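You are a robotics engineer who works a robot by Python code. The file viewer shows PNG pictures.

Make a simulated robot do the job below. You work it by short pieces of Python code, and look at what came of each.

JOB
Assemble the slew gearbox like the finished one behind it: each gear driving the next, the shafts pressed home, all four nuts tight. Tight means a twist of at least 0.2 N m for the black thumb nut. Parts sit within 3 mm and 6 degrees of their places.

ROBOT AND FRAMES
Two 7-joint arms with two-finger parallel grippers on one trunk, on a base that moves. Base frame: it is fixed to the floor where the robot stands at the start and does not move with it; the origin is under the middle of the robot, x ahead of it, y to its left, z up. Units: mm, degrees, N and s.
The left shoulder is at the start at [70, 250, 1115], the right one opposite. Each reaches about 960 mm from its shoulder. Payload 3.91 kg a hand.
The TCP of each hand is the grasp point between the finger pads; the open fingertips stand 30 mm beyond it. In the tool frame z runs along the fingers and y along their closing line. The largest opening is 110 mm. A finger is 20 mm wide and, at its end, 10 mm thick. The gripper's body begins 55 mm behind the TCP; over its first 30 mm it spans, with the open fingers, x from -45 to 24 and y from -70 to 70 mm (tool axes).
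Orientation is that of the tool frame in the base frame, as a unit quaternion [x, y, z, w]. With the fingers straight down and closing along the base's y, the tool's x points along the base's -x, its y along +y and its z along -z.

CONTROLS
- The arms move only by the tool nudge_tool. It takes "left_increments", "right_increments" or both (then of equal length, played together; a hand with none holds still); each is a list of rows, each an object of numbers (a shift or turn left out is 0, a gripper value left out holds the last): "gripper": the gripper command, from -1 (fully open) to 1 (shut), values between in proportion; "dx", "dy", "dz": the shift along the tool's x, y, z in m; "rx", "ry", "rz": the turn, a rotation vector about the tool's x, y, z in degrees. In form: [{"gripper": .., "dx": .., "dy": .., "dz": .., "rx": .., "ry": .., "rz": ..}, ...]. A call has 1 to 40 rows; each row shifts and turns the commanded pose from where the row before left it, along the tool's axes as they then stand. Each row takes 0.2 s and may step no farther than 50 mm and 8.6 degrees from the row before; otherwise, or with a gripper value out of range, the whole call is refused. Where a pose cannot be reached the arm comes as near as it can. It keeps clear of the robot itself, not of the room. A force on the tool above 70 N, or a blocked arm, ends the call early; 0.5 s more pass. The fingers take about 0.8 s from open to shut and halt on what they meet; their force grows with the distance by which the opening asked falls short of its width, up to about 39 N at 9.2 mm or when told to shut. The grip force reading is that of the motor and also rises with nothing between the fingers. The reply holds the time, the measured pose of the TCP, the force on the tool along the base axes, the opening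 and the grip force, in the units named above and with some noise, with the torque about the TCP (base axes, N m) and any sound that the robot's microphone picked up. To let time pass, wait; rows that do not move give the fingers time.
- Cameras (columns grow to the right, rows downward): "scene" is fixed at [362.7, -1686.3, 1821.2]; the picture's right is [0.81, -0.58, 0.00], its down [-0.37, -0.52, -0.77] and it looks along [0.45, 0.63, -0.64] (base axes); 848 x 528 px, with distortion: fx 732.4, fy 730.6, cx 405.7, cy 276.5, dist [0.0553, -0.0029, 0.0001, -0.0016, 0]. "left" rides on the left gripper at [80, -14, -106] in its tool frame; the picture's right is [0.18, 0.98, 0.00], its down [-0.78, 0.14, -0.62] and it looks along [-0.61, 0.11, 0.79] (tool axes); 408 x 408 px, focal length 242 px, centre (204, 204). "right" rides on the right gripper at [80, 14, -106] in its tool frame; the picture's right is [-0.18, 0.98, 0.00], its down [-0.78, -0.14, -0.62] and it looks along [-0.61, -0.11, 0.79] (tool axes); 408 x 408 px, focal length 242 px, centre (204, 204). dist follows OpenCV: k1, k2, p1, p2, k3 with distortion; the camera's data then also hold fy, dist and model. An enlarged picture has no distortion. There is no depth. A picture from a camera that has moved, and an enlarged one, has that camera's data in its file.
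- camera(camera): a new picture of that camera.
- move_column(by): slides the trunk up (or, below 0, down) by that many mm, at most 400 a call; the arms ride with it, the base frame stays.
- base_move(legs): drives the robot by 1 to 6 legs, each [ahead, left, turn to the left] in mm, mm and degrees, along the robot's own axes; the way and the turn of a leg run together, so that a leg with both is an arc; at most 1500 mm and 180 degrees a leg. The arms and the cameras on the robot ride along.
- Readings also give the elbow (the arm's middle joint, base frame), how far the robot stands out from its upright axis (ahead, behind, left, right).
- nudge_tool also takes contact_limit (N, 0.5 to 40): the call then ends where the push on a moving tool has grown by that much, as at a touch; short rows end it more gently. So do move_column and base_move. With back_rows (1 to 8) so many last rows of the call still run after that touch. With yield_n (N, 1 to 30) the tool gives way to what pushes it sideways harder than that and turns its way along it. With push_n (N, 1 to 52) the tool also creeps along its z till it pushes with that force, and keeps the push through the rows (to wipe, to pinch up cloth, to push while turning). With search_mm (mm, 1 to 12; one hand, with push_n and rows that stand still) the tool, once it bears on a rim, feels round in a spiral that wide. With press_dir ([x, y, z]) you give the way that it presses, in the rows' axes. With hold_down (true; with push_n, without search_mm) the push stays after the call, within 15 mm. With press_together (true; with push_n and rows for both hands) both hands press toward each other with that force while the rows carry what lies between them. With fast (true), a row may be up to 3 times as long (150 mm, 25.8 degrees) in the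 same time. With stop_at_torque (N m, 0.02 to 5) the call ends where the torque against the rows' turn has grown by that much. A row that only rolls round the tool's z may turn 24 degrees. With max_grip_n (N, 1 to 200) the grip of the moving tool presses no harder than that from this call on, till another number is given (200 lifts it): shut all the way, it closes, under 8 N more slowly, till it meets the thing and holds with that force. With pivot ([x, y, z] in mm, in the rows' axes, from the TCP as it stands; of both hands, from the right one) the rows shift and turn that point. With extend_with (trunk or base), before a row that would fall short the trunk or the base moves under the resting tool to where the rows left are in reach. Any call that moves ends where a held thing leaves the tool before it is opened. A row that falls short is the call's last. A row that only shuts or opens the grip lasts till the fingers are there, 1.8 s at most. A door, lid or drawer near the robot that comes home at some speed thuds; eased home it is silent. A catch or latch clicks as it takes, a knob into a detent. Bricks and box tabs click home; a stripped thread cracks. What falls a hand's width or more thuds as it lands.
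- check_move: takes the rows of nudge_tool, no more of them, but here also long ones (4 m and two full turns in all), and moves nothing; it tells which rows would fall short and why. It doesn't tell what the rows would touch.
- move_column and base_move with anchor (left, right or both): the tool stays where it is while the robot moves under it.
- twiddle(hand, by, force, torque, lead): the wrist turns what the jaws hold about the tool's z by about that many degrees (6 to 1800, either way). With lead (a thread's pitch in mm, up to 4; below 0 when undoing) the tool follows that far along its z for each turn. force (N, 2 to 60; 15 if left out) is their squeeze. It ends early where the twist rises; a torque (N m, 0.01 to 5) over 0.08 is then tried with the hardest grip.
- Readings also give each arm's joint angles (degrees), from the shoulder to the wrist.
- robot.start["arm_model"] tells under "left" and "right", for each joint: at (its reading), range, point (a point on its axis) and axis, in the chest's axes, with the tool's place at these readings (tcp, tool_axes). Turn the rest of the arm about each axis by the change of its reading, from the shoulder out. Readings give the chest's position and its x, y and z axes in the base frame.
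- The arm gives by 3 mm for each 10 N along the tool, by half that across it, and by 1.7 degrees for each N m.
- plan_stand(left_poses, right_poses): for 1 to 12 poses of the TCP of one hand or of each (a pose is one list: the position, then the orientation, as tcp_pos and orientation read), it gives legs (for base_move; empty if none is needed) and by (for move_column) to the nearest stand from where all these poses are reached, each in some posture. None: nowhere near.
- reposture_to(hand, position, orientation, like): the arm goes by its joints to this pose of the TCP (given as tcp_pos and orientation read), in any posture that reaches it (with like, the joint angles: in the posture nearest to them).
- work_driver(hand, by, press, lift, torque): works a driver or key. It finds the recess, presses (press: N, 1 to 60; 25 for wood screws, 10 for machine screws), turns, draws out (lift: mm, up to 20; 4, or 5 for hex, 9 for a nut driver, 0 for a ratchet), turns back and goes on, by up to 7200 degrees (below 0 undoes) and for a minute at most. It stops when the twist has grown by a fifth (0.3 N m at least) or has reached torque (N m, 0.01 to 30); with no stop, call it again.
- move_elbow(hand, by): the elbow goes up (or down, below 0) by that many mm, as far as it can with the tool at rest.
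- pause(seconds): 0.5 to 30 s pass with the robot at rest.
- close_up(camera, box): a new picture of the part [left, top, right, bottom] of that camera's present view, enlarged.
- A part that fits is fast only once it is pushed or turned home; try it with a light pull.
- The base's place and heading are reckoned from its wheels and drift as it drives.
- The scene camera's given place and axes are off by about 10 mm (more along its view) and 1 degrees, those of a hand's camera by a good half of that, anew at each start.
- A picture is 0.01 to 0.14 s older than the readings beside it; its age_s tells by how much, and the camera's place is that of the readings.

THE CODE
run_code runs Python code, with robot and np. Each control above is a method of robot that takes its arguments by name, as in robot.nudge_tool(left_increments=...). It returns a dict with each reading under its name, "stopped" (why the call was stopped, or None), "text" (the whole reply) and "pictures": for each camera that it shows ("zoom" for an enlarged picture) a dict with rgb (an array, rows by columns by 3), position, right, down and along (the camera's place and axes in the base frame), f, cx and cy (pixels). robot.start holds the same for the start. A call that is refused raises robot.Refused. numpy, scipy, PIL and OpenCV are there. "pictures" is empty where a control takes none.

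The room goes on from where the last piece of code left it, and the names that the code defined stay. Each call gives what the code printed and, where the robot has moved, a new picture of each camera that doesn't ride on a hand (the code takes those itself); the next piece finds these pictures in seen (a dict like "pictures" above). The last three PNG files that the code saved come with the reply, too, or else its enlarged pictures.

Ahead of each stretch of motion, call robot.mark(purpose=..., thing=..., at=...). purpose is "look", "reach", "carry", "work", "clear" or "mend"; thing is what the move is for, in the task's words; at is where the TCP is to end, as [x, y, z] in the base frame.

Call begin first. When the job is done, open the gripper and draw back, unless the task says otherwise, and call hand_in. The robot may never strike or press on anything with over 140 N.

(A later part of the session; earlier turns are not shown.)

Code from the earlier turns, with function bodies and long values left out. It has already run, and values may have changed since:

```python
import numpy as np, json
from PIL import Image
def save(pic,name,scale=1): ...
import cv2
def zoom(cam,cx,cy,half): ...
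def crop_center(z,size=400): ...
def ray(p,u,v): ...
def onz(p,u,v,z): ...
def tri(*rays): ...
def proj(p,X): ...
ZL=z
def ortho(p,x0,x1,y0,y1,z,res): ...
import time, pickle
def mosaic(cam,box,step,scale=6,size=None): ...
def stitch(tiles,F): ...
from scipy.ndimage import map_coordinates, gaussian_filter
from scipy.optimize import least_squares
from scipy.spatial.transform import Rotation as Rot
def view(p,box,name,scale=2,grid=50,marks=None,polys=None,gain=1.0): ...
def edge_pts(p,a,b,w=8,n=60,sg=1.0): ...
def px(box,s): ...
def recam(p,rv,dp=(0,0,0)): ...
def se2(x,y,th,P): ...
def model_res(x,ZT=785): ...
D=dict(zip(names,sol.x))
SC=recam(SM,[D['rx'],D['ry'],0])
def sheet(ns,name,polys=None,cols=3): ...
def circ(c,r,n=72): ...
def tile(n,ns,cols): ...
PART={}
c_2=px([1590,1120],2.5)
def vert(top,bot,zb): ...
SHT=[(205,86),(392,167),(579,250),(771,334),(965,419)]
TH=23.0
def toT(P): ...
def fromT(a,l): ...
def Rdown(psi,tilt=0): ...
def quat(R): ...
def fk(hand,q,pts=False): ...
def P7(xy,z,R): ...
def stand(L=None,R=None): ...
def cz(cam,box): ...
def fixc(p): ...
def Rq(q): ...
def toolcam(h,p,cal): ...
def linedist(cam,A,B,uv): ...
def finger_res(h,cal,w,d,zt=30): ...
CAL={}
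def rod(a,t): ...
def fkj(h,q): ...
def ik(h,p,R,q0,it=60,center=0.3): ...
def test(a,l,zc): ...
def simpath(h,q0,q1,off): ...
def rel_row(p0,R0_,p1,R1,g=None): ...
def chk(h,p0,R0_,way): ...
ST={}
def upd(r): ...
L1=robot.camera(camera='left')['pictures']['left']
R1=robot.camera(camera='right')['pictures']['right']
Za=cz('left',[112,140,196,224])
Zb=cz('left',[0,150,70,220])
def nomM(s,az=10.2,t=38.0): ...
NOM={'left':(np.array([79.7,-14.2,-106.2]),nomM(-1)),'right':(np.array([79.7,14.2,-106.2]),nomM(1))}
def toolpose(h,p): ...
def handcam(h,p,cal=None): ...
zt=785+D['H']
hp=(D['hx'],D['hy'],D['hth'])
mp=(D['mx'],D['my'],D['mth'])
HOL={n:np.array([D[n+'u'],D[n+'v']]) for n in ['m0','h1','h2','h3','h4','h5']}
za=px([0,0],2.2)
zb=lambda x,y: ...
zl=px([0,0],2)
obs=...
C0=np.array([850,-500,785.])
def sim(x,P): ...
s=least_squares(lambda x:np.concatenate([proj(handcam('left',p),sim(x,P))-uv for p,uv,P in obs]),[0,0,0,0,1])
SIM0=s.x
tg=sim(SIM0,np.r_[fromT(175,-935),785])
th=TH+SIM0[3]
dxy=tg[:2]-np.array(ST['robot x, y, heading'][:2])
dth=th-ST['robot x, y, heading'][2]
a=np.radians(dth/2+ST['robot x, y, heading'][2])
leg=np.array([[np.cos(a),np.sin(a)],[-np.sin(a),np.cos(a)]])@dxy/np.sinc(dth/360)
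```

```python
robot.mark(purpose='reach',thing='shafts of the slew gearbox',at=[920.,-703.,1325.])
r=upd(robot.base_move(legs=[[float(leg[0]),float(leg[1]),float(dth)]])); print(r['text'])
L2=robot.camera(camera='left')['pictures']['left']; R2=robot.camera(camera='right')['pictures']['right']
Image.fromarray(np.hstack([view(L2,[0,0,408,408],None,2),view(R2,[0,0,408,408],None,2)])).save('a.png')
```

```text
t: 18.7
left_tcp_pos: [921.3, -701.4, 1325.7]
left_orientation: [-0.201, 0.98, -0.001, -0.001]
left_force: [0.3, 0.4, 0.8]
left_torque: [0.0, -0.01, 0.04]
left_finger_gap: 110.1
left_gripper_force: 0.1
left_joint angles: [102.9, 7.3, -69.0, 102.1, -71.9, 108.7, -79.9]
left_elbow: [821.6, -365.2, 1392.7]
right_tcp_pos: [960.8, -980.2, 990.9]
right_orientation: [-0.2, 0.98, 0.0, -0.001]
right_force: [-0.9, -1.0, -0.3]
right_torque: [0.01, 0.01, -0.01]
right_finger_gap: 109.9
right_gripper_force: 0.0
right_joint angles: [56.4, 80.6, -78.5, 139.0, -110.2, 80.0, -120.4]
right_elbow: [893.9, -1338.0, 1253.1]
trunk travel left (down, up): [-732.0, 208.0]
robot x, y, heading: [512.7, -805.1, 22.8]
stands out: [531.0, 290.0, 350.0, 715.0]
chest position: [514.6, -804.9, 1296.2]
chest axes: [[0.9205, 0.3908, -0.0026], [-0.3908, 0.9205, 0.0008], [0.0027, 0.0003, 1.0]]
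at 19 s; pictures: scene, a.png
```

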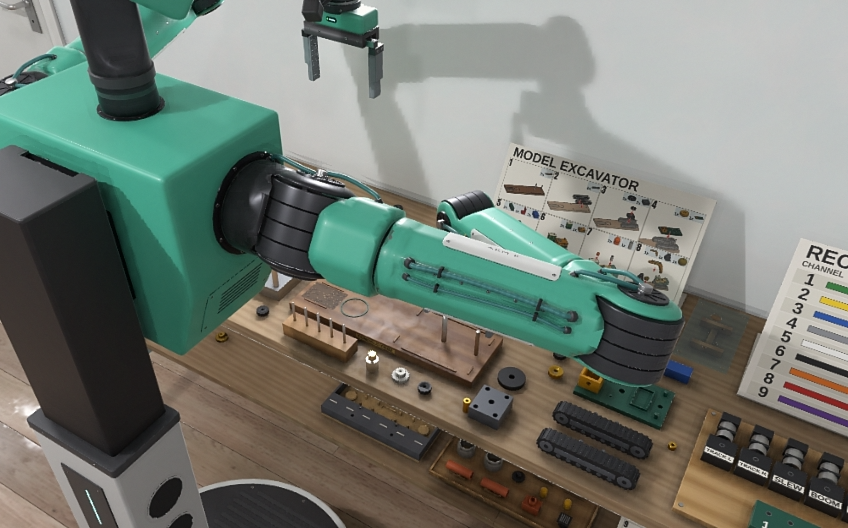

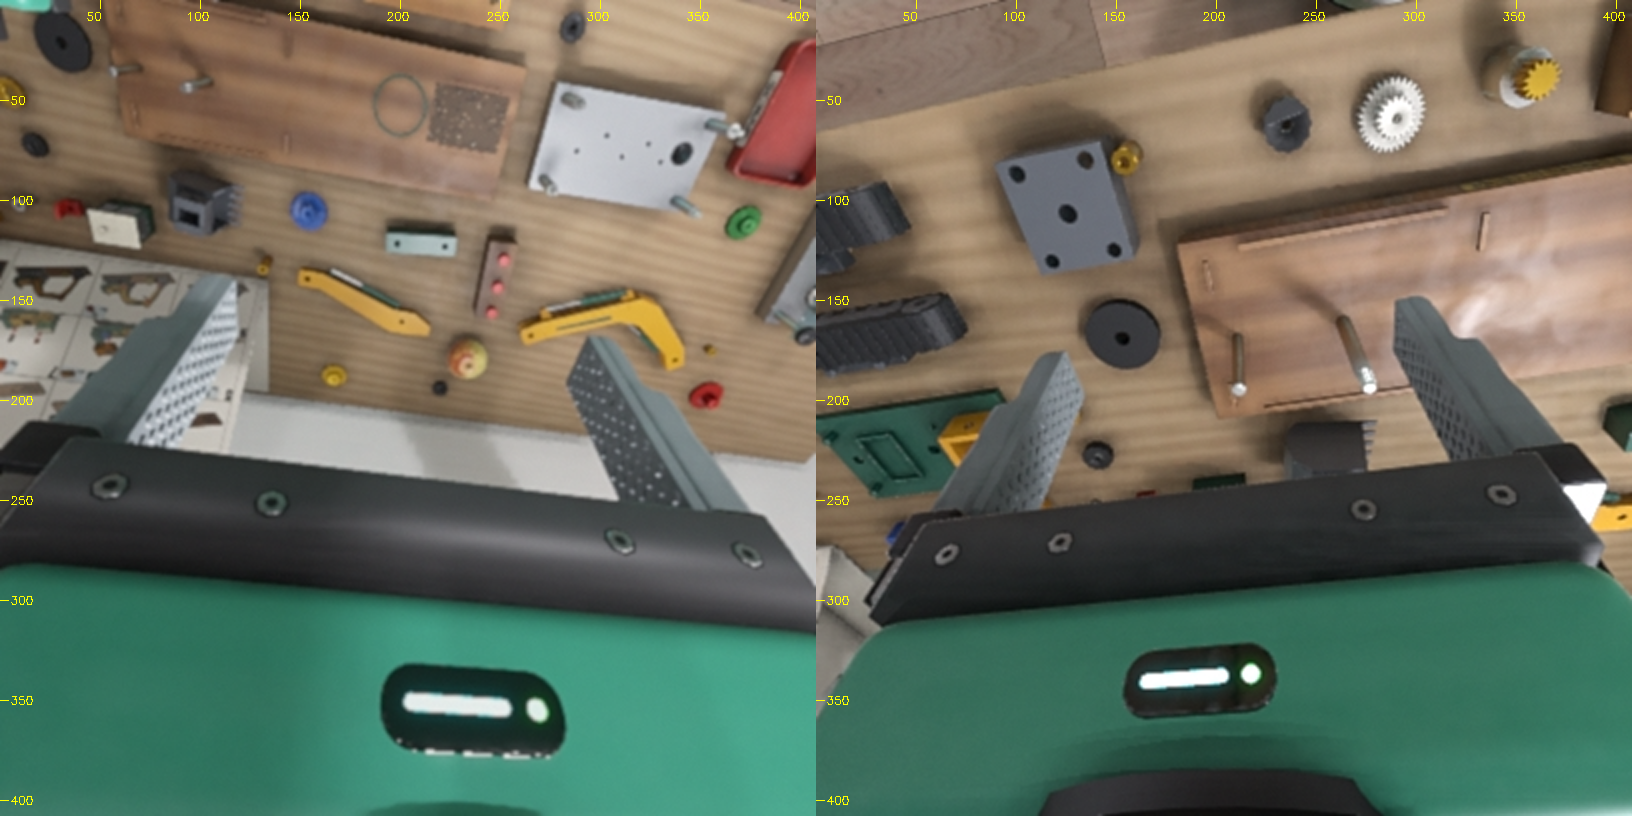

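```python
MAP={}
for n in HOL: MAP[n]=se2(*hp,(*HOL[n],zt))[0]
for n,(su,sv) in dict(FL=(-1,-1),BL=(-1,1),BR=(1,1),FR=(1,-1)).items(): MAP['st'+n]=se2(*hp,(su*D['pl'],sv*D['pw'],zt+D['hs']))[0]
for n,v in PART.items(): MAP[n]=np.r_[v[:2],785+v[2]]
for i,t in enumerate(SHT): MAP[f's{i+1}']=onz(SC,*c_2(*t),785+76.4)
RAD=dict(m0=12.7,h1=2.8,h2=2.8,h3=2.8,h4=2.8,h5=2.8,white=2.7,yel=2.7,green=2.7,blue=2.7,red=2.7,motor=7,sp_a=6.5,sp_b=6.5,sp_c=6.5,sp_d=6.5,n1=3,n2=3,n3=3,n4=3,s1=1.5,s2=1.5,s3=1.5,s4=1.5,s5=1.5,stFL=2,stBL=2,stBR=2,stFR=2)
BASEPIC={}
def look(h):
    p=robot.camera(camera=h)['pictures'][h]; BASEPIC[h]=p; return p
def shot(h,P,half=34):
    uv=proj(handcam(h,BASEPIC[h]),P); u,v=np.clip(np.round(uv),half,408-half)
    return cz(h,[u-half,v-half,u+half,v+half])
def patch(cam,c,size,n=240,psi=23.):
    s=(np.arange(n)-(n-1)/2)*size/n; a=np.radians(psi); f=np.array([np.cos(a),np.sin(a),0]); l=np.array([-np.sin(a),np.cos(a),0])
    P=np.asarray(c)[None,None]-s[:,None,None]*f-s[None,:,None]*l
    uv=proj(cam,P).astype(np.float32); img=cv2.remap(np.asarray(cam['rgb']),uv[...,0],uv[...,1],cv2.INTER_CUBIC)
    to3=lambda x,y:np.asarray(c)-(y-(n-1)/2)*size/n*f-(x-(n-1)/2)*size/n*l
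    to2=lambda Q:np.stack([(n-1)/2-((np.asarray(Q)-c)@l)*n/size,(n-1)/2-((np.asarray(Q)-c)@f)*n/size],-1)
    return img,to3,to2
def tilesheet(T,name,cols=6):
    T=list(T)
    while len(T)%cols: T.append(np.zeros_like(T[0]))
    Image.fromarray(np.vstack([np.hstack(T[i:i+cols]) for i in range(0,len(T),cols)])).save(name)
look('left');look('right')
W={n:sim(SIM0,P) for n,P in MAP.items()}
SH={}; T=[]
for h,ns in (('left',['h1','h3','h5','m0','green','blue','yel','red','sp_a','sp_b','n1','n3']),('right',['motor','white','n2','sp_c','n4'])):
    for n in ns:
        z=shot(h,W[n]); SH[h,n]=z; img,to3,to2=patch(handcam(h,z),W[n],60,300); img=img.copy()
        cv2.drawMarker(img,(150,150),(255,0,255),cv2.MARKER_CROSS,9,1); cv2.putText(img,h[0]+' '+n,(4,16),0,0.5,(255,255,0),1); T.append(img)
tilesheet(T,'a.png')
```

```text
at 19 s; pictures: a.png
```

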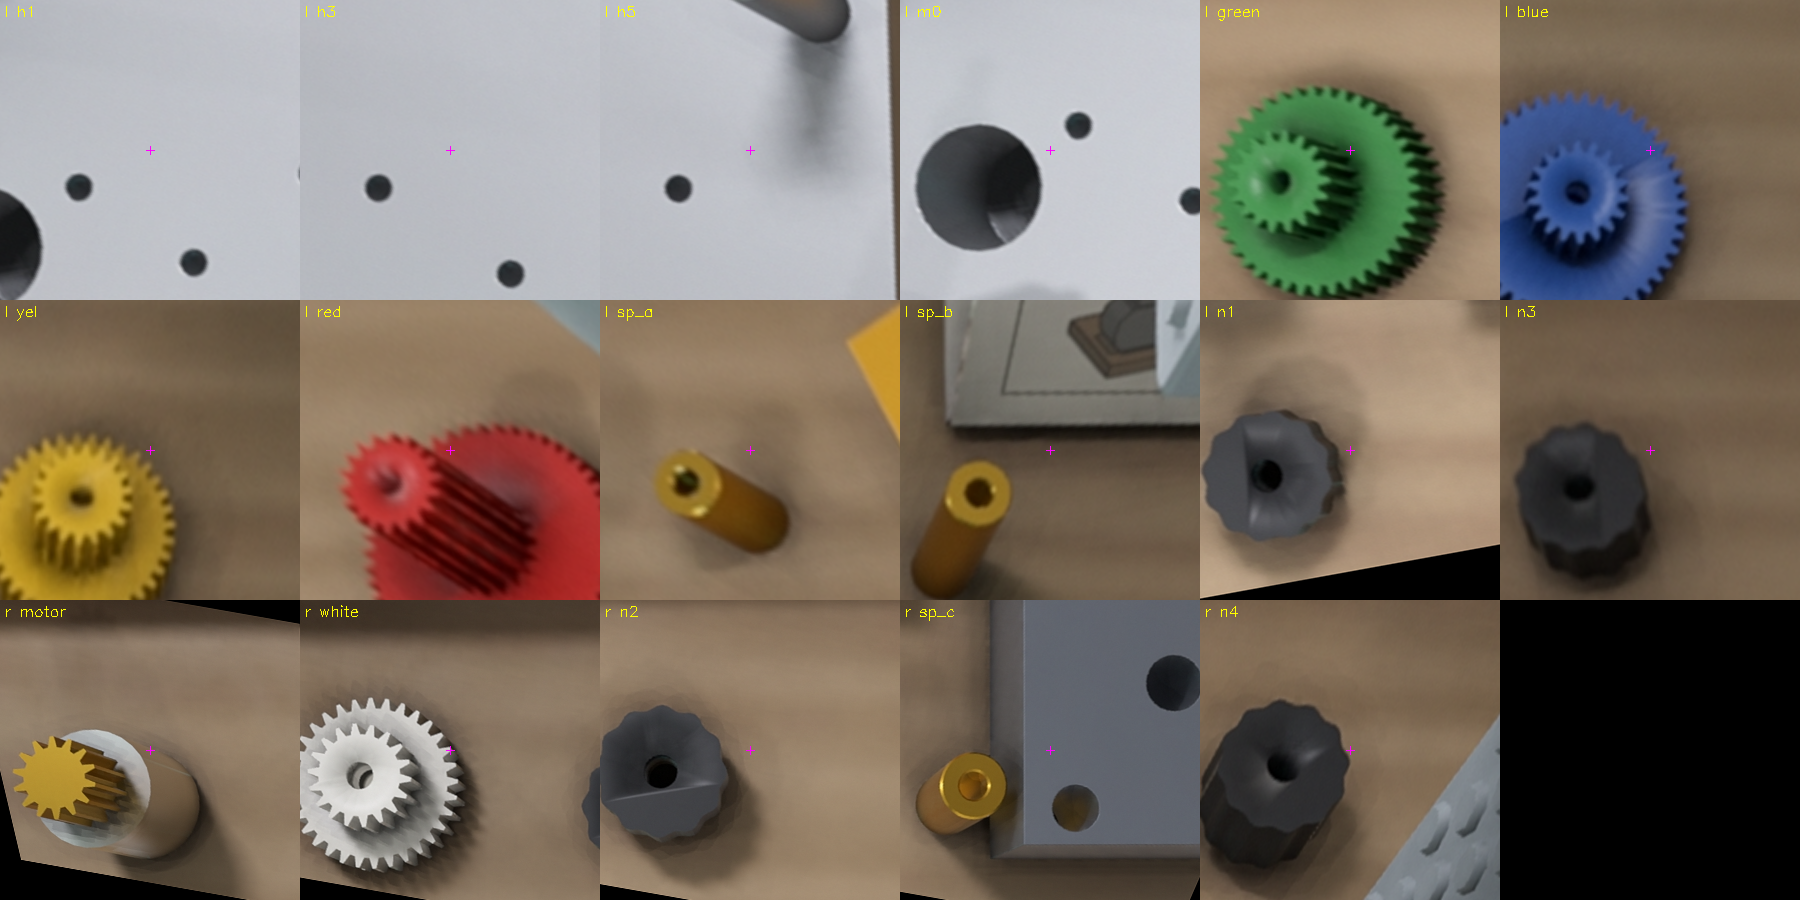

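```python
from scipy.optimize import minimize
def gear_outline(N,m=1.0,k=4):
    rp=N*m/2; rt=rp+m; rr=rp-1.25*m; pts=[]
    hw=lambda r:np.interp(r,[rr,rp,rt],[0.92*m,0.72*m,0.30*m])
    for i in range(N):
        a=2*np.pi*i/N
        for r,sg in [(rr,-1),(rp,-1),(rt,-1),(rt,1),(rp,1),(rr,1)]:
            t=a+sg*hw(r)/r; pts.append([r*np.cos(t),r*np.sin(t)])
    pts=np.array(pts); nx=np.roll(pts,-1,0); P=[];Nn=[]
    for s in (np.arange(k)+.5)/k:
        P.append(pts+(nx-pts)*s); t=nx-pts; t=t/np.linalg.norm(t,axis=1)[:,None]; Nn.append(np.c_[t[:,1],-t[:,0]])
    return np.stack(P,1).reshape(-1,2),np.stack(Nn,1).reshape(-1,2)
def circ_outline(*rs,n=72):
    t=np.linspace(0,2*np.pi,n,endpoint=False); u=np.c_[np.cos(t),np.sin(t)]
    return np.vstack([r*u for r in rs]),np.vstack([u for r in rs])
def nut_outline(n=144):
    t=np.linspace(0,2*np.pi,n,endpoint=False); r=12.3+0.65*np.abs(((t*12/(2*np.pi))%1)*2-1)**1.3; P=np.c_[r*np.cos(t),r*np.sin(t)]
    d=np.roll(P,-1,0)-np.roll(P,1,0); d/=np.linalg.norm(d,axis=1)[:,None]; return P,np.c_[d[:,1],-d[:,0]]
OUT={n:(circ_outline(2.7),0) for n in ['h1','h2','h3','h4','h5']}; OUT['m0']=(circ_outline(12.5),0)
for n in ['white','yel','green','blue','red']: OUT[n]=(gear_outline(18),18)
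OUT['motor']=(gear_outline(14),14)
for n in ['sp_a','sp_b','sp_c','sp_d']: OUT[n]=(circ_outline(6.45),0)
for n in ['n1','n2','n3','n4']: OUT[n]=(nut_outline(),12)
for n in ['s1','s2','s3','s4','s5']: OUT[n]=(circ_outline(1.4),0)
for n in ['stFL','stBL','stBR','stFR']: OUT[n]=(circ_outline(2.1),0)
def fit_outline(cam,c0,out,search=3.0,srange=0.04,label='',size=None,gam=0.6,mask=None,blur=None):
    (P,Nn),fold=out; rmax=np.linalg.norm(P,axis=1).max(); size=size or 2*(rmax+search)+6; n=300; c0=np.asarray(c0,float)
    img,to3,to2=patch(cam,c0,size,n,psi=0.); res=size/n
    dist=np.linalg.norm(c0-cam['position']); pix=dist/cam['f']
    def grads(sg):
        g=gaussian_filter(np.sqrt(img.astype(np.float32)),(sg,sg,0)); return np.gradient(g,axis=0),np.gradient(g,axis=1)
    def score(G,x):
        cs,sn=np.cos(x[2]),np.sin(x[2]); Rm=np.array([[cs,-sn],[sn,cs]]); Q=(P@Rm.T)*x[3]+x[:2]; Nq=Nn@Rm.T
        row=((n-1)/2-Q[:,0]/res).astype(np.float32)[None]; col=((n-1)/2-Q[:,1]/res).astype(np.float32)[None]
        v=np.stack([map_coordinates(G[0][...,k],[row[0],col[0]],order=1)*Nq[:,0]+map_coordinates(G[1][...,k],[row[0],col[0]],order=1)*Nq[:,1] for k in range(3)],1)
        v=np.linalg.norm(v,axis=1)**gam
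        if mask is not None: v=v*mask(Q-x[:2])
        return v.mean()
    G=grads(max(0.18,0.6*pix)/res); best=[]
    st=0.3; gs=np.arange(-search,search+1e-6,st); phs=np.arange(5)*2*np.pi/fold/5 if fold else [0.]
    # fast coarse search
    for ph in phs:
        cs,sn=np.cos(ph),np.sin(ph); Rm=np.array([[cs,-sn],[sn,cs]]); Q=P@Rm.T; Nq=Nn@Rm.T
        ri=np.round((n-1)/2-(Q[None,None,:,0]+gs[:,None,None])/res).astype(int).clip(0,n-1); ci=np.round((n-1)/2-(Q[None,None,:,1]+gs[None,:,None])/res).astype(int).clip(0,n-1)
        v=np.linalg.norm(G[0][ri,ci]*Nq[:,0,None]+G[1][ri,ci]*Nq[:,1,None],axis=-1)**gam
        if mask is not None: v=v*mask(Q)
        v=v.mean(-1); i,j=np.unravel_index(v.argmax(),v.shape); best.append((v.max(),gs[i],gs[j],ph))
    b=max(best); x=np.array([b[1],b[2],b[3],1.0])
    G=grads((blur or max(0.08,0.5*pix))/res); sc=np.array([0.15,0.15,0.015 if fold else 1e-9,0.01])
    f=lambda y:-score(G,x+y*sc)+10*max(0,abs(x[3]+y[3]*sc[3]-1)-srange)
    o=minimize(f,np.zeros(4),method='Nelder-Mead',options=dict(initial_simplex=np.vstack([np.zeros(4),np.eye(4)]),xatol=.01,fatol=1e-6)); x=x+o.x*sc
    c=c0+np.r_[x[:2],0]
    cs,sn=np.cos(x[2]),np.sin(x[2]); Q=(P@np.array([[cs,-sn],[sn,cs]]).T)*x[3]+x[:2]
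    vis=img.copy()
    for q in Q[::2]: cv2.circle(vis,(int(((n-1)/2-q[1]/res)*16),int(((n-1)/2-q[0]/res)*16)),8,(0,255,255),-1,cv2.LINE_AA,4)
    cv2.drawMarker(vis,(int(round((n-1)/2-x[1]/res)),int(round((n-1)/2-x[0]/res))),(255,0,255),cv2.MARKER_CROSS,7,1)
    cv2.putText(vis,f'{label} {x[0]:.2f} {x[1]:.2f} s{x[3]:.3f}',(4,16),0,0.45,(255,255,0),1)
    return dict(c=c,uv=proj(cam,c),phase=(np.degrees(x[2])%(360/fold) if fold else 0),scale=x[3],vis=vis,score=-o.fun)
OBS=[]; STAND=1
def meta(p): return {k:v for k,v in p.items() if k not in('rgb','g')}
def addobs(h,z,n,uv,sig=0.08): OBS.append(dict(h=h,p=meta(z),n=n,uv=np.array(uv),sig=sig,stand=STAND))
f23=np.array([np.cos(np.radians(23)),np.sin(np.radians(23)),0]); l23=np.array([-f23[1],f23[0],0])
T=[]; t0=time.time()
for (h,n),z in SH.items():
    for nn in {'h1':['h1','h2'],'h3':['h3','h4']}.get(n,[n]):
        g=W[nn]-6.5*f23+(14 if h=='left' else 17)*l23
        o=fit_outline(handcam(h,z),g,OUT[nn],search=3.5,label=h[0]+' '+nn); T.append(o['vis']); addobs(h,z,nn,o['uv'],0.08 if nn[0] in 'hm' else 0.15)
tilesheet(T,'a.png',7); print(time.time()-t0)
```

```text
6.972414970397949
at 19 s; pictures: none, as the robot has not moved
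```

View /workdir/runs/start0/a.png

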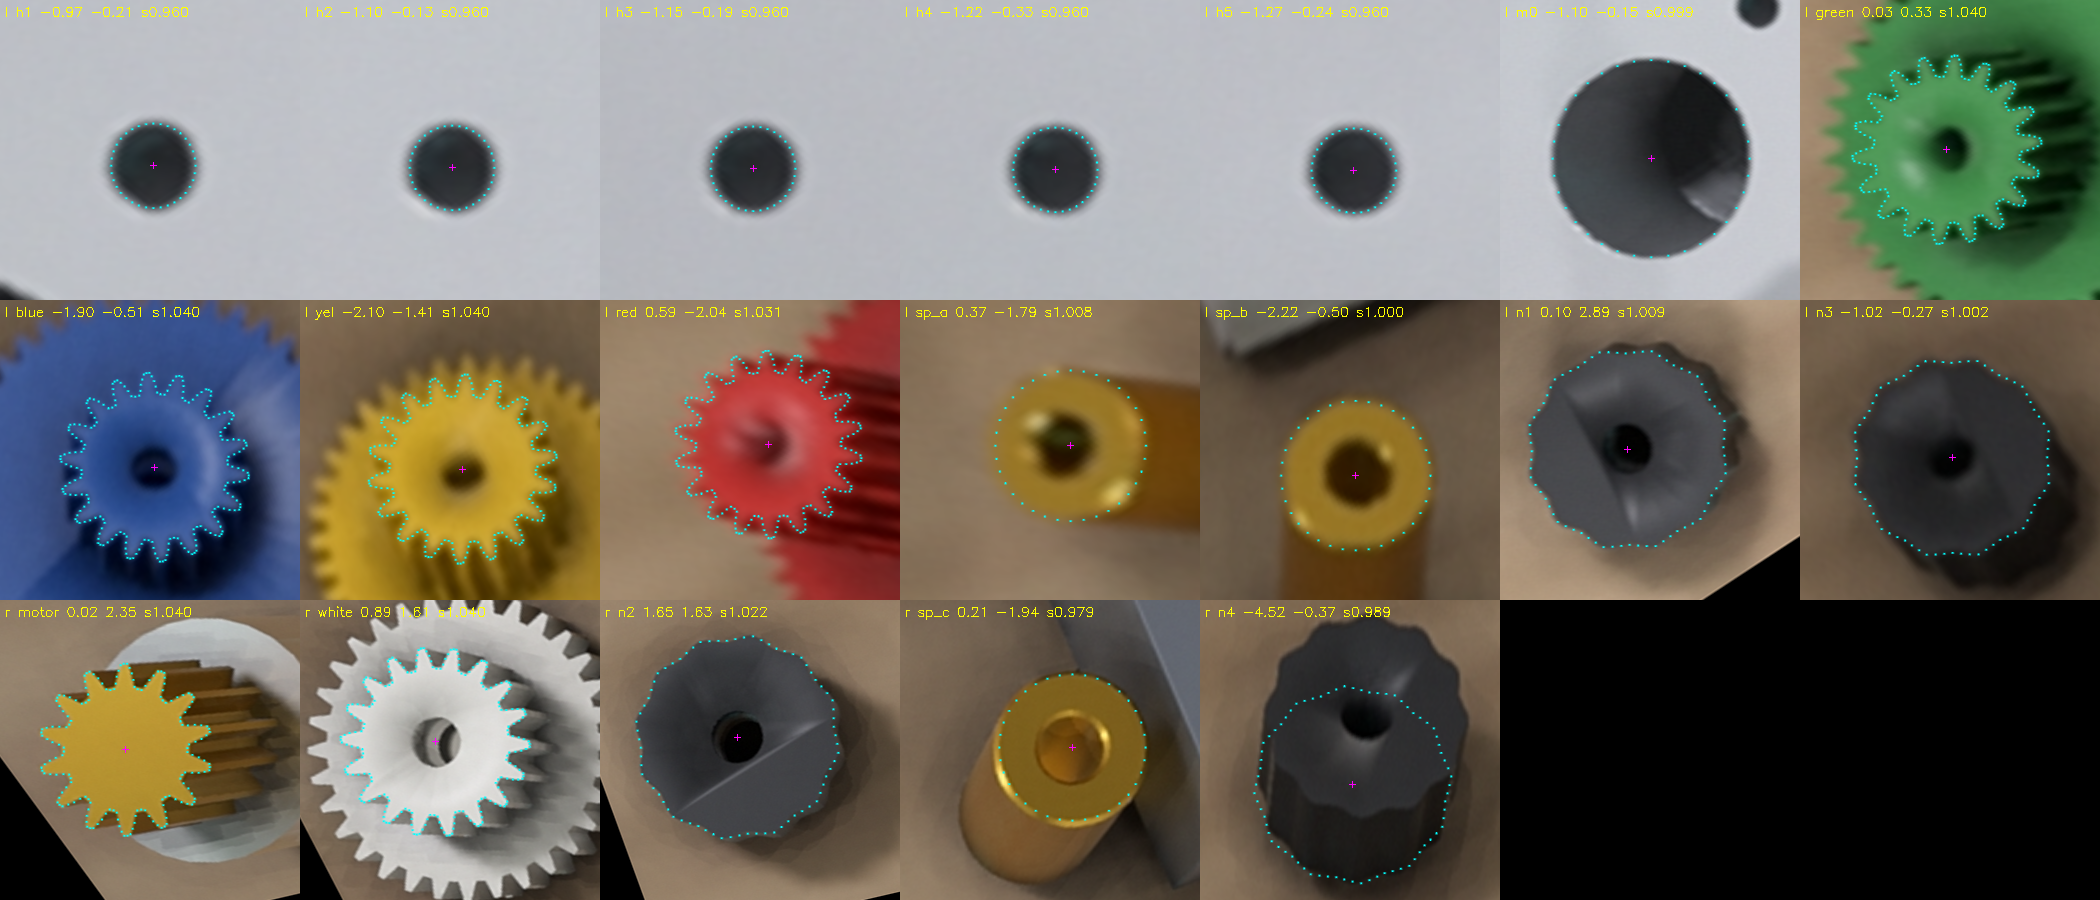

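```python
def cat(a,b): return np.vstack([a[0],b[0]]),np.vstack([a[1],b[1]])
def scl(a,s): return a[0]*s,a[1]
for n in ['white','yel','green','blue','red']: OUT[n]=(scl(gear_outline(18),1.04),18)
OUT['motor']=(scl(gear_outline(14),1.04),14)
for n in ['h1','h2','h3','h4','h5']: OUT[n]=(circ_outline(2.6),0)
for n in ['sp_a','sp_b','sp_c','sp_d']: OUT[n]=(circ_outline(6.45,2.85),0)
for n in ['n1','n2','n3','n4']: OUT[n]=(cat(nut_outline(),circ_outline(3.0,n=40)),12)
OBS=[];T=[]
for (h,n),z in SH.items():
    for nn in {'h1':['h1','h2'],'h3':['h3','h4']}.get(n,[n]):
        g=W[nn]-6.5*f23+(14 if h=='left' else 17)*l23+(np.array([3.5,-1.5,0]) if nn=='n4' else 0)
        o=fit_outline(handcam(h,z),g,OUT[nn],search=3.5,label=h[0]+' '+nn); T.append(o['vis']); addobs(h,z,nn,o['uv'],0.08 if nn[0] in 'hm' else 0.15)
tilesheet(T[6:],'a.png',5)
HN=['m0','h1','h2','h3','h4','h5','stFL','stBL','stBR','stFR']
SCpos=SC['position']
def sim7(x,P):
    return ((1+x[6]/100)*(np.asarray(P,float)-C0))@Rot.from_rotvec(np.radians(x[3:6])).as_matrix().T+C0+x[:3]
BA=dict(sim=np.r_[SIM0[:3]-6.5*f23+14*l23,0,0,SIM0[3],0.5],wd=np.array([9.65,0.25,30.]))
LM={}; EXTRA=[]; FREE={}
def run_ba(verbose=True,fw=1.0):
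    ns=sorted({o['n'] for o in OBS}); idx={n:i for i,n in enumerate(ns)}
    x0=np.r_[CAL['left'],CAL['right'],BA['wd'],BA['sim'],np.zeros(3),np.concatenate([LM.get(n,sim7(BA['sim'],MAP[n]) if n in MAP else FREE.get(n)) for n in ns])]
    tp=[toolpose(o['h'],o['p']) for o in OBS]
    def res(x,parts=False):
        cal={'left':x[:6],'right':x[6:12]}; w,d,ztip=x[12:15]; sm=x[15:22]; hoff=x[22:25]; X=x[25:].reshape(-1,3); r=[];ro=[]
        cm={h:(NOM[h][0]+cal[h][:3],NOM[h][1]@Rot.from_rotvec(np.radians(cal[h][3:])).as_matrix()) for h in cal}
        for h in cal: r.append(fw*finger_res(h,cal[h],w,d,ztip)/0.8)
        r.append([(d-0.25)/0.3,(w-9.7)/0.4,(ztip-30)/0.3,sm[3]/0.15,sm[4]/0.15,sm[6]/1.5]); r.append(hoff/0.5)
        for o,(t,R) in zip(OBS,tp):
            pc=cm[o['h']][1].T@(R.T@(X[idx[o['n']]]-t)-cm[o['h']][0]); p=o['p']
            e=(np.array([p['cx']-.5,p['cy']-.5])+p['f']*pc[:2]/pc[2]-o['uv'])*pc[2]/p['f']; ro.append(e); r.append(e/(o['sig']+0.0004*pc[2]))
        for n in ns:
            if n in MAP:
                e=X[idx[n]]-sim7(sm,MAP[n]); v=MAP[n]-SCpos; v/=np.linalg.norm(v)
                if n in HN: r.append((e-hoff)/(0.12 if n[0] in 'hm' else 0.25))
                else: r.append((e-v*(e@v))/0.35); r.append([(e@v)/(2.0 if n[0]=='n' else 0.8)])
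        for f in EXTRA: r.append(f(dict(zip(ns,X)),cal))
        if parts: return ro
        return np.concatenate([np.ravel(a) for a in r])
    s=least_squares(res,x0,loss='soft_l1',f_scale=2,x_scale='jac'); x=s.x
    CAL['left'],CAL['right'],BA['wd'],BA['sim']=x[:6],x[6:12],x[12:15],x[15:22]; BA['hoff']=x[22:25]
    for n in MAP: W[n]=sim7(BA['sim'],MAP[n])+(BA['hoff'] if n in HN else 0)
    for n,X in zip(ns,x[25:].reshape(-1,3)): LM[n]=X; W[n]=X
    sd=np.sqrt(np.diag(np.linalg.pinv(s.jac.T@s.jac))); BA['sd']=dict(zip(ns,sd[25:].reshape(-1,3)))
    if verbose:
        print('cost',round(s.cost,1),'n',len(s.fun)-len(x)); print('L',CAL['left'],sd[:6]); print('R',CAL['right'],sd[6:12]); print('wd',BA['wd'],'sim',BA['sim'],sd[15:22],'table z',sim7(BA['sim'],[850,-500,785])[2])
        print(' '.join(f"{o['h'][0]}:{o['n']}({e[0]:.2f},{e[1]:.2f})" for o,e in zip(OBS,res(x,True)) if np.abs(e).max()>0.15))
run_ba()
for n in ['h1','h5','s1','s5','motor']: print(n,W[n],BA['sd'].get(n))
```

```text
cost 12.8 n 59
L [-4.47 -2.02 -0.8   0.12  0.33  0.38] [0.42 0.29 0.82 0.07 0.1  0.06]
R [ 5.01 -0.19 -7.52  0.37 -0.12 -0.39] [0.51 0.31 0.86 0.11 0.1  0.07]
wd [ 9.69  0.32 30.  ] sim [-27.92  -3.69   8.63  -0.14  -0.01   0.19  -0.42] [1.   0.98 1.47 0.07 0.11 0.1  0.2 ] table z 793.6332847125107
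l:red(0.18,-0.12) l:sp_a(0.15,0.06) l:n3(-0.22,-0.15)
h1 [ 794.18 -431.39  821.99] [1.08 1.   1.57]
h5 [ 838.76 -521.11  822.22] [0.95 0.85 1.52]
s1 [ 790.22 -682.07  870.15] None
s5 [ 838.39 -793.1   870.43] None
motor [ 859.44 -857.76  833.48] [0.6  0.59 1.41]
at 19 s; pictures: a.png
```

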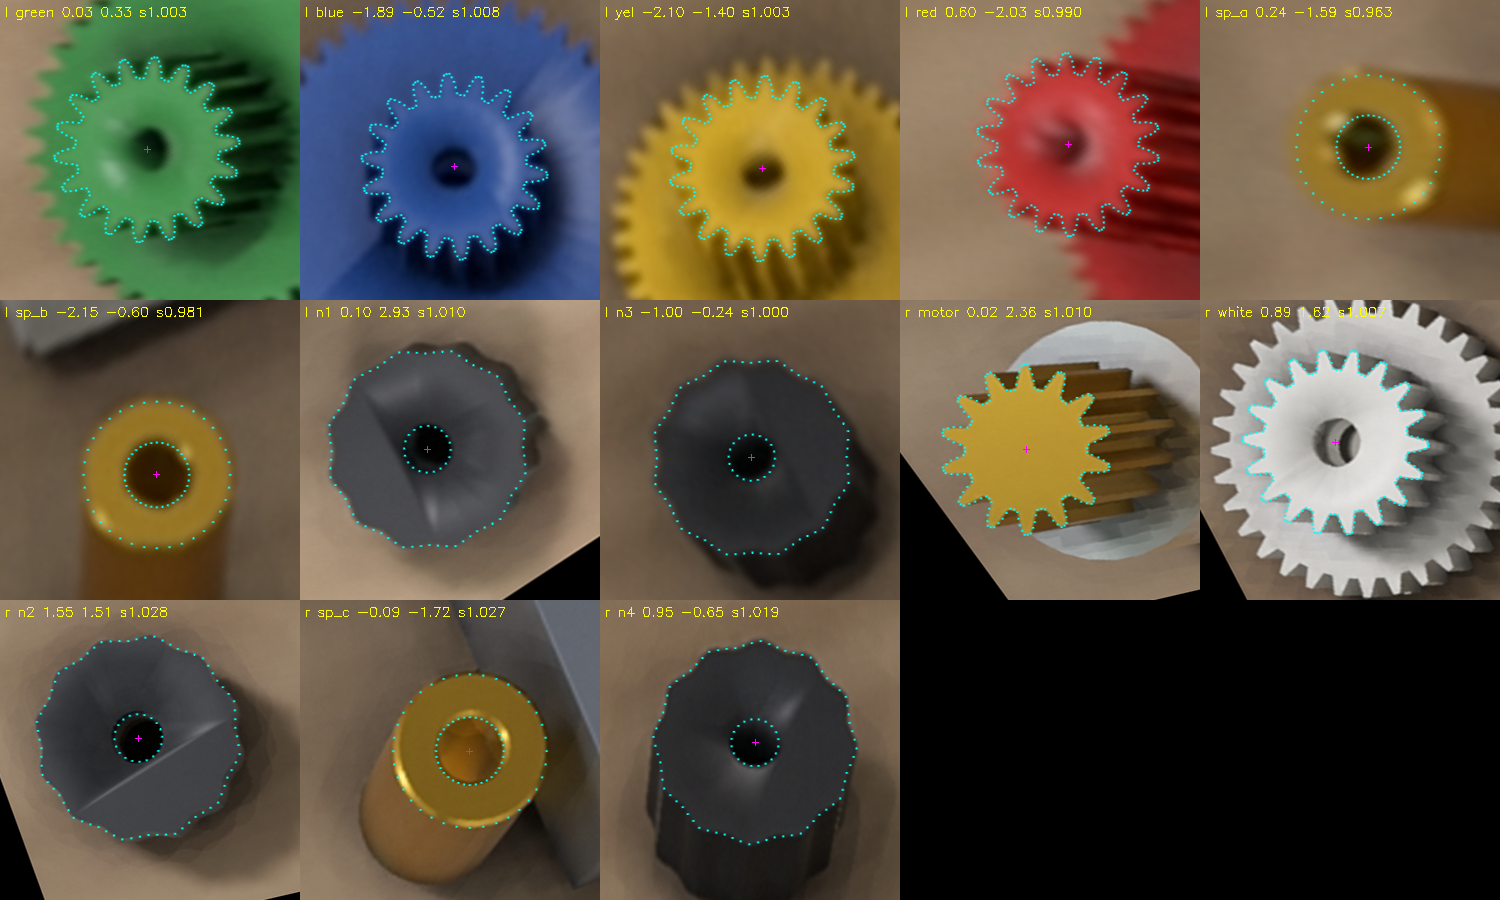

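```python
from scipy.spatial.transform import Slerp
GRIP={'left':-1.0,'right':-1.0}
def g_of(gap): return float(np.clip(1-gap/55.,-1,1))
def pose(h): return toolpose(h,look(h))
def psi_of(R): return np.degrees(np.arctan2(-R[1,0],-R[0,0]))
def tilt_of(R): return np.degrees(np.arcsin(R[:2,2]))
def smooth_path(pts,blend):
    pts=[np.array(p,float) for p in pts]; out=[pts[0]]; 
    for i in range(1,len(pts)-1):
        a,b,c=pts[i-1],pts[i],pts[i+1]; la,lc=np.linalg.norm(b-a),np.linalg.norm(c-b)
        bl=blend[i-1] if isinstance(blend,(list,tuple)) else blend
        ra=min(bl,la*(0.999 if i==1 else 0.5)); rc=min(bl,lc*(0.999 if i==len(pts)-2 else 0.5))
        A=b+(a-b)/la*ra; Cc=b+(c-b)/lc*rc
        for t in np.linspace(0,1,15): out.append((1-t)**2*A+2*t*(1-t)*b+t*t*Cc)
    out.append(pts[-1]); return np.array(out)
def plan(h,way,R1=None,gap=None,vmax=40,blend=40,n=None,rot=(0,1),gr=(0,1),start=None,acc=12):
    p0,R0_=start if start is not None else pose(h); R1=R0_ if R1 is None else R1
    P=smooth_path([p0]+list(way),blend); s=np.r_[0,np.cumsum(np.linalg.norm(np.diff(P,axis=0),axis=1))]; Ltot=s[-1]
    ang=np.degrees(Rot.from_matrix(R0_.T@R1).magnitude()); sl=Slerp([0,1],Rot.from_matrix([R0_,R1]))
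    N=n or 1
    while True:
        k=np.arange(N); v=np.minimum(np.minimum(k+1,N-k)*acc,vmax).astype(float)
        u=np.cumsum(v)/v.sum(); uu=np.clip((u-rot[0])/(rot[1]-rot[0]),0,1); uu=0.5*uu+0.5*uu*uu*(3-2*uu)
        if v.sum()>=Ltot-1e-6 and np.diff(np.r_[0,uu]).max()*ang<=8.3: break
        N+=1
    Ps=np.stack([np.interp(u*Ltot,s,P[:,i]) for i in range(3)],1) if Ltot>1e-9 else np.tile(p0,(N,1)); Rs=sl(uu).as_matrix()
    rows=[];p,R=p0,R0_; g0=GRIP[h]; g1=g0 if gap is None else g_of(gap)
    for i in range(N):
        g=None if gap is None else g0+(g1-g0)*np.clip((u[i]-gr[0])/(gr[1]-gr[0]),0,1)
        rows.append(rel_row(p,R,Ps[i],Rs[i],g)); p,R=Ps[i],Rs[i]
    return rows
def brief(r,hs):
    s=f"t={r.get('t')} stopped={r['stopped']}"
    for h in hs: s+=f"\n {h}: F={r.get(h+'_force')} T={r.get(h+'_torque')} gap={r.get(h+'_finger_gap')} gf={r.get(h+'_gripper_force')} q={r.get(h+'_joint angles')} el={r.get(h+'_elbow')}"
    known=('t','stopped','text','pictures','trunk travel left (down, up)','robot x, y, heading','stands out','chest position','chest axes')
    std=[h+'_'+k for h in('left','right') for k in('tcp_pos','orientation','force','torque','finger_gap','gripper_force','joint angles','elbow')]
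    ex={k:v for k,v in r.items() if k not in known and k not in std}
    if ex: s+=f'\n extra: {ex}'
    return s
def run(rows,check=True,quiet=False,**kw):
    N=max(len(v) for v in rows.values()); rows={h:v+[{}]*0+[dict(dx=0.)]*(N-len(v)) for h,v in rows.items()}
    if check and N<=40:
        c=robot.check_move(**{h+'_increments':v for h,v in rows.items()})
        if 'short' in c['text'] and 'would fall short' in c['text']: raise RuntimeError(c['text'])
    for i in range(0,N,40):
        r=upd(robot.nudge_tool(**{h+'_increments':v[i:i+40] for h,v in rows.items()},**kw))
        if r['stopped']: break
    for h,v in rows.items():
        for row in v:
            if 'gripper' in row: GRIP[h]=row['gripper']
    if not quiet:
        print(brief(r,rows))
        for h in rows: p,R=pose(h); print(' ',h,'pose',p,'psi %.2f'%psi_of(R),'tilt',tilt_of(R))
    return r
def mark(purpose,thing,at): robot.mark(purpose=purpose,thing=thing,at=[round(float(x),1) for x in at])
mark('reach','first shaft',W['s1']+[0,0,2])
rows=plan('left',[[822,-672,1065]],Rdown(85),gap=45)
print(len(rows), robot.check_move(left_increments=rows)['text'])
r=run({'left':rows})
view(BASEPIC['left'],[0,0,408,408],'a.png',2)
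```

```text
12 every row is in reach
t=22.8 stopped=None
 left: F=[-0.5, -0.3, -0.1] T=[-0.03, -0.01, 0.01] gap=45.0 gf=0.0 q=[95.2, 16.2, -102.0, 129.4, -93.0, 78.7, -5.1] el=[799.1, -310.4, 1331.8]
 extra: {"left joints allow a turn about the tool's z of": [160.0, -180.0]}
  left pose [ 822.06 -672.23 1066.02] psi 84.97 tilt [0.06 0.02]
at 23 s; pictures: scene, a.png
```

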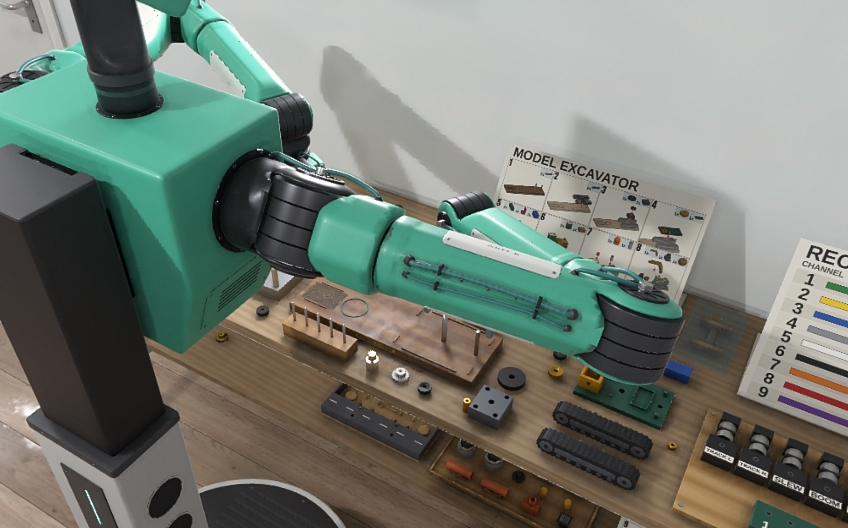

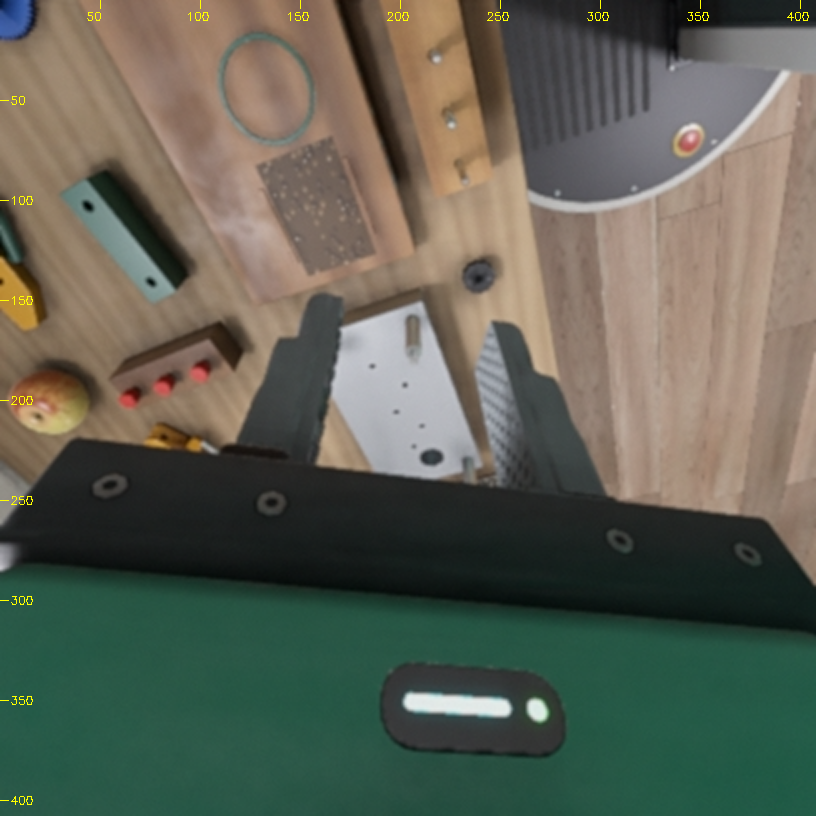

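```python
def measure(h,ns,search=2.5,add=True,name='a.png',sig=None,cols=5,**kw):
    T=[];R={}; zs=[]
    for n in ns:
        z=None; rr=np.linalg.norm(OUT[n][0][0],axis=1).max()+search+1
        for zz in zs:
            uv=proj(handcam(h,zz),circ(W[n],rr,12))
            if uv.min()>2 and uv.max()<405: z=zz
        if z is None:
            uv=proj(handcam(h,BASEPIC[h]),circ(W[n],rr,12)); z=shot(h,W[n],int(max(34,np.ptp(uv,axis=0).max()/2+3))); zs.append(z)
        o=fit_outline(handcam(h,z),W[n],OUT[n],search=search,label=h[0]+' '+n,**kw); o['z']=z; T.append(o['vis']); R[n]=o
        if add: addobs(h,z,n,o['uv'],sig or (0.06 if n[0] in 'hm' else 0.12))
    tilesheet(T,name,min(cols,len(T))); return R
M=measure('left',['h1','h2','h3','h4','h5','m0','n1','s1','s2','s3','stFR'],search=3.5,cols=6)
run_ba()
for n in ['h1','h5','s1','s5','motor']: print(n,W[n],BA['sd'].get(n))
```

```text
cost 24.9 n 84
L [-4.4  -2.24 -0.69  0.07  0.41  0.4 ] [0.37 0.21 0.6  0.03 0.09 0.05]
R [ 5.09 -0.3  -7.57  0.35 -0.07 -0.38] [0.42 0.31 0.62 0.1  0.1  0.07]
wd [ 9.7   0.33 30.  ] sim [-28.21  -4.31  10.82  -0.     0.03   0.24  -0.59] [0.47 0.62 1.12 0.06 0.09 0.09 0.15] table z 795.8200480678092
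l:h4(0.07,0.16) l:m0(0.08,0.26) l:green(0.08,-0.27) l:blue(-0.35,-0.05) l:yel(-0.45,-0.03) l:red(0.36,-0.09) l:sp_a(0.31,-0.01) l:sp_b(-0.47,0.01) l:n3(-0.41,-0.12) l:stFR(0.02,-0.16)
h1 [ 794.39 -431.84  824.96] [0.56 0.68 1.1 ]
h5 [ 838.95 -521.33  824.97] [0.39 0.6  1.11]
s1 [ 789.79 -683.21  872.23] [0.29 0.36 1.12]
s5 [ 838.34 -793.43  871.77] None
motor [ 859.47 -858.13  834.61] [0.37 0.52 1.21]
at 23 s; pictures: a.png
```

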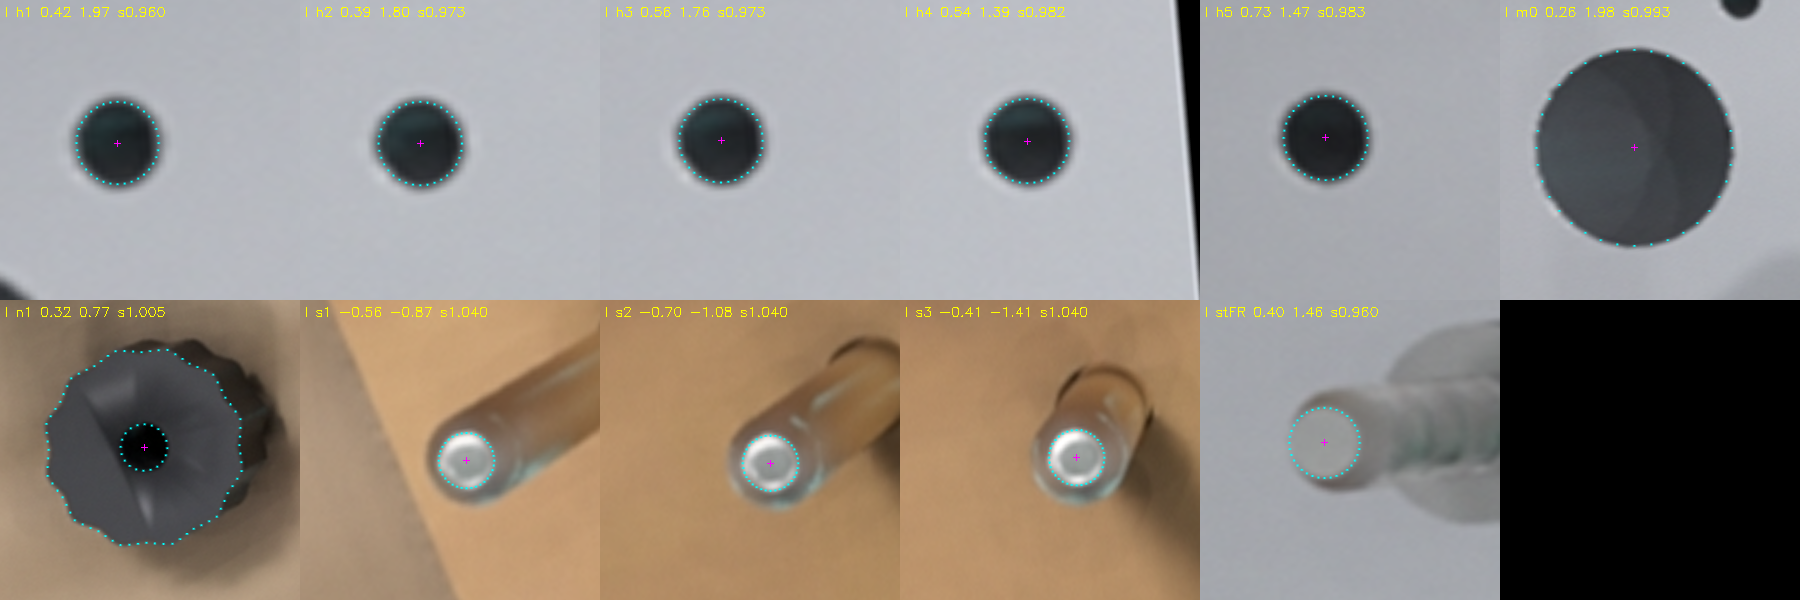

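```python
PL=114.0; PR=-66.0
r=run({'left':plan('left',[W['s1']+[0,0,80],W['s1']+[0,0,42]],Rdown(PL),gap=24,blend=60,rot=(0,.8))})
for n in ['s1','s2','s3','s4','s5']: OUT[n]=(circ_outline(1.5),0)
M=measure('left',['s1','s2','s3','n1'],search=2.5,name='b.png')
run_ba()
for n in ['h1','h5','s1','s2','s5','motor']: print(n,W[n],BA['sd'].get(n))
view(BASEPIC['left'],[0,0,408,408],'a.png',2)
```

```text
t=24.9 stopped=None
 left: F=[-0.5, 0.1, -0.7] T=[-0.03, 0.01, 0.02] gap=24.5 gf=0.1 q=[78.7, 13.3, -115.5, 125.5, -116.2, 74.4, 29.3] el=[804.4, -327.3, 1213.6]
 extra: {"left joints allow a turn about the tool's z of": [220.0, -170.0]}
  left pose [ 789.   -683.38  914.36] psi 113.90 tilt [-0.18 -0.16]
cost 46.5 n 92
L [-4.31 -2.26 -0.82  0.06  0.41  0.4 ] [0.31 0.2  0.54 0.03 0.08 0.05]
R [ 5.19 -0.26 -7.69  0.33 -0.08 -0.36] [0.37 0.31 0.56 0.1  0.1  0.07]
wd [ 9.71  0.38 30.  ] sim [-28.15  -4.3   11.02   0.01   0.04   0.24  -0.6 ] [0.44 0.62 1.   0.06 0.09 0.08 0.14] table z 796.0183259425027
l:h4(0.04,0.16) l:m0(0.04,0.26) l:green(0.06,-0.25) l:blue(-0.35,-0.04) l:yel(-0.43,-0.04) l:red(0.34,-0.07) l:sp_a(0.29,0.02) l:sp_b(-0.46,0.02) l:n1(-0.02,-0.20) l:n3(-0.42,-0.12) l:s1(-0.90,-0.12) l:stFR(0.02,-0.16) l:s1(0.20,1.19) l:s2(-0.12,-0.21) l:n1(-0.05,-0.36)
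h1 [ 794.38 -431.83  825.07] [0.52 0.67 1.03]
h5 [ 838.94 -521.32  825.05] [0.37 0.58 1.04]
s1 [ 790.49 -683.12  871.33] [0.3  0.33 1.05]
s2 [ 801.66 -711.16  872.92] [0.23 0.29 0.97]
s5 [ 838.41 -793.38  871.89] None
motor [ 859.47 -858.12  834.76] [0.36 0.51 1.11]
at 25 s; pictures: scene, b.png, a.png
```

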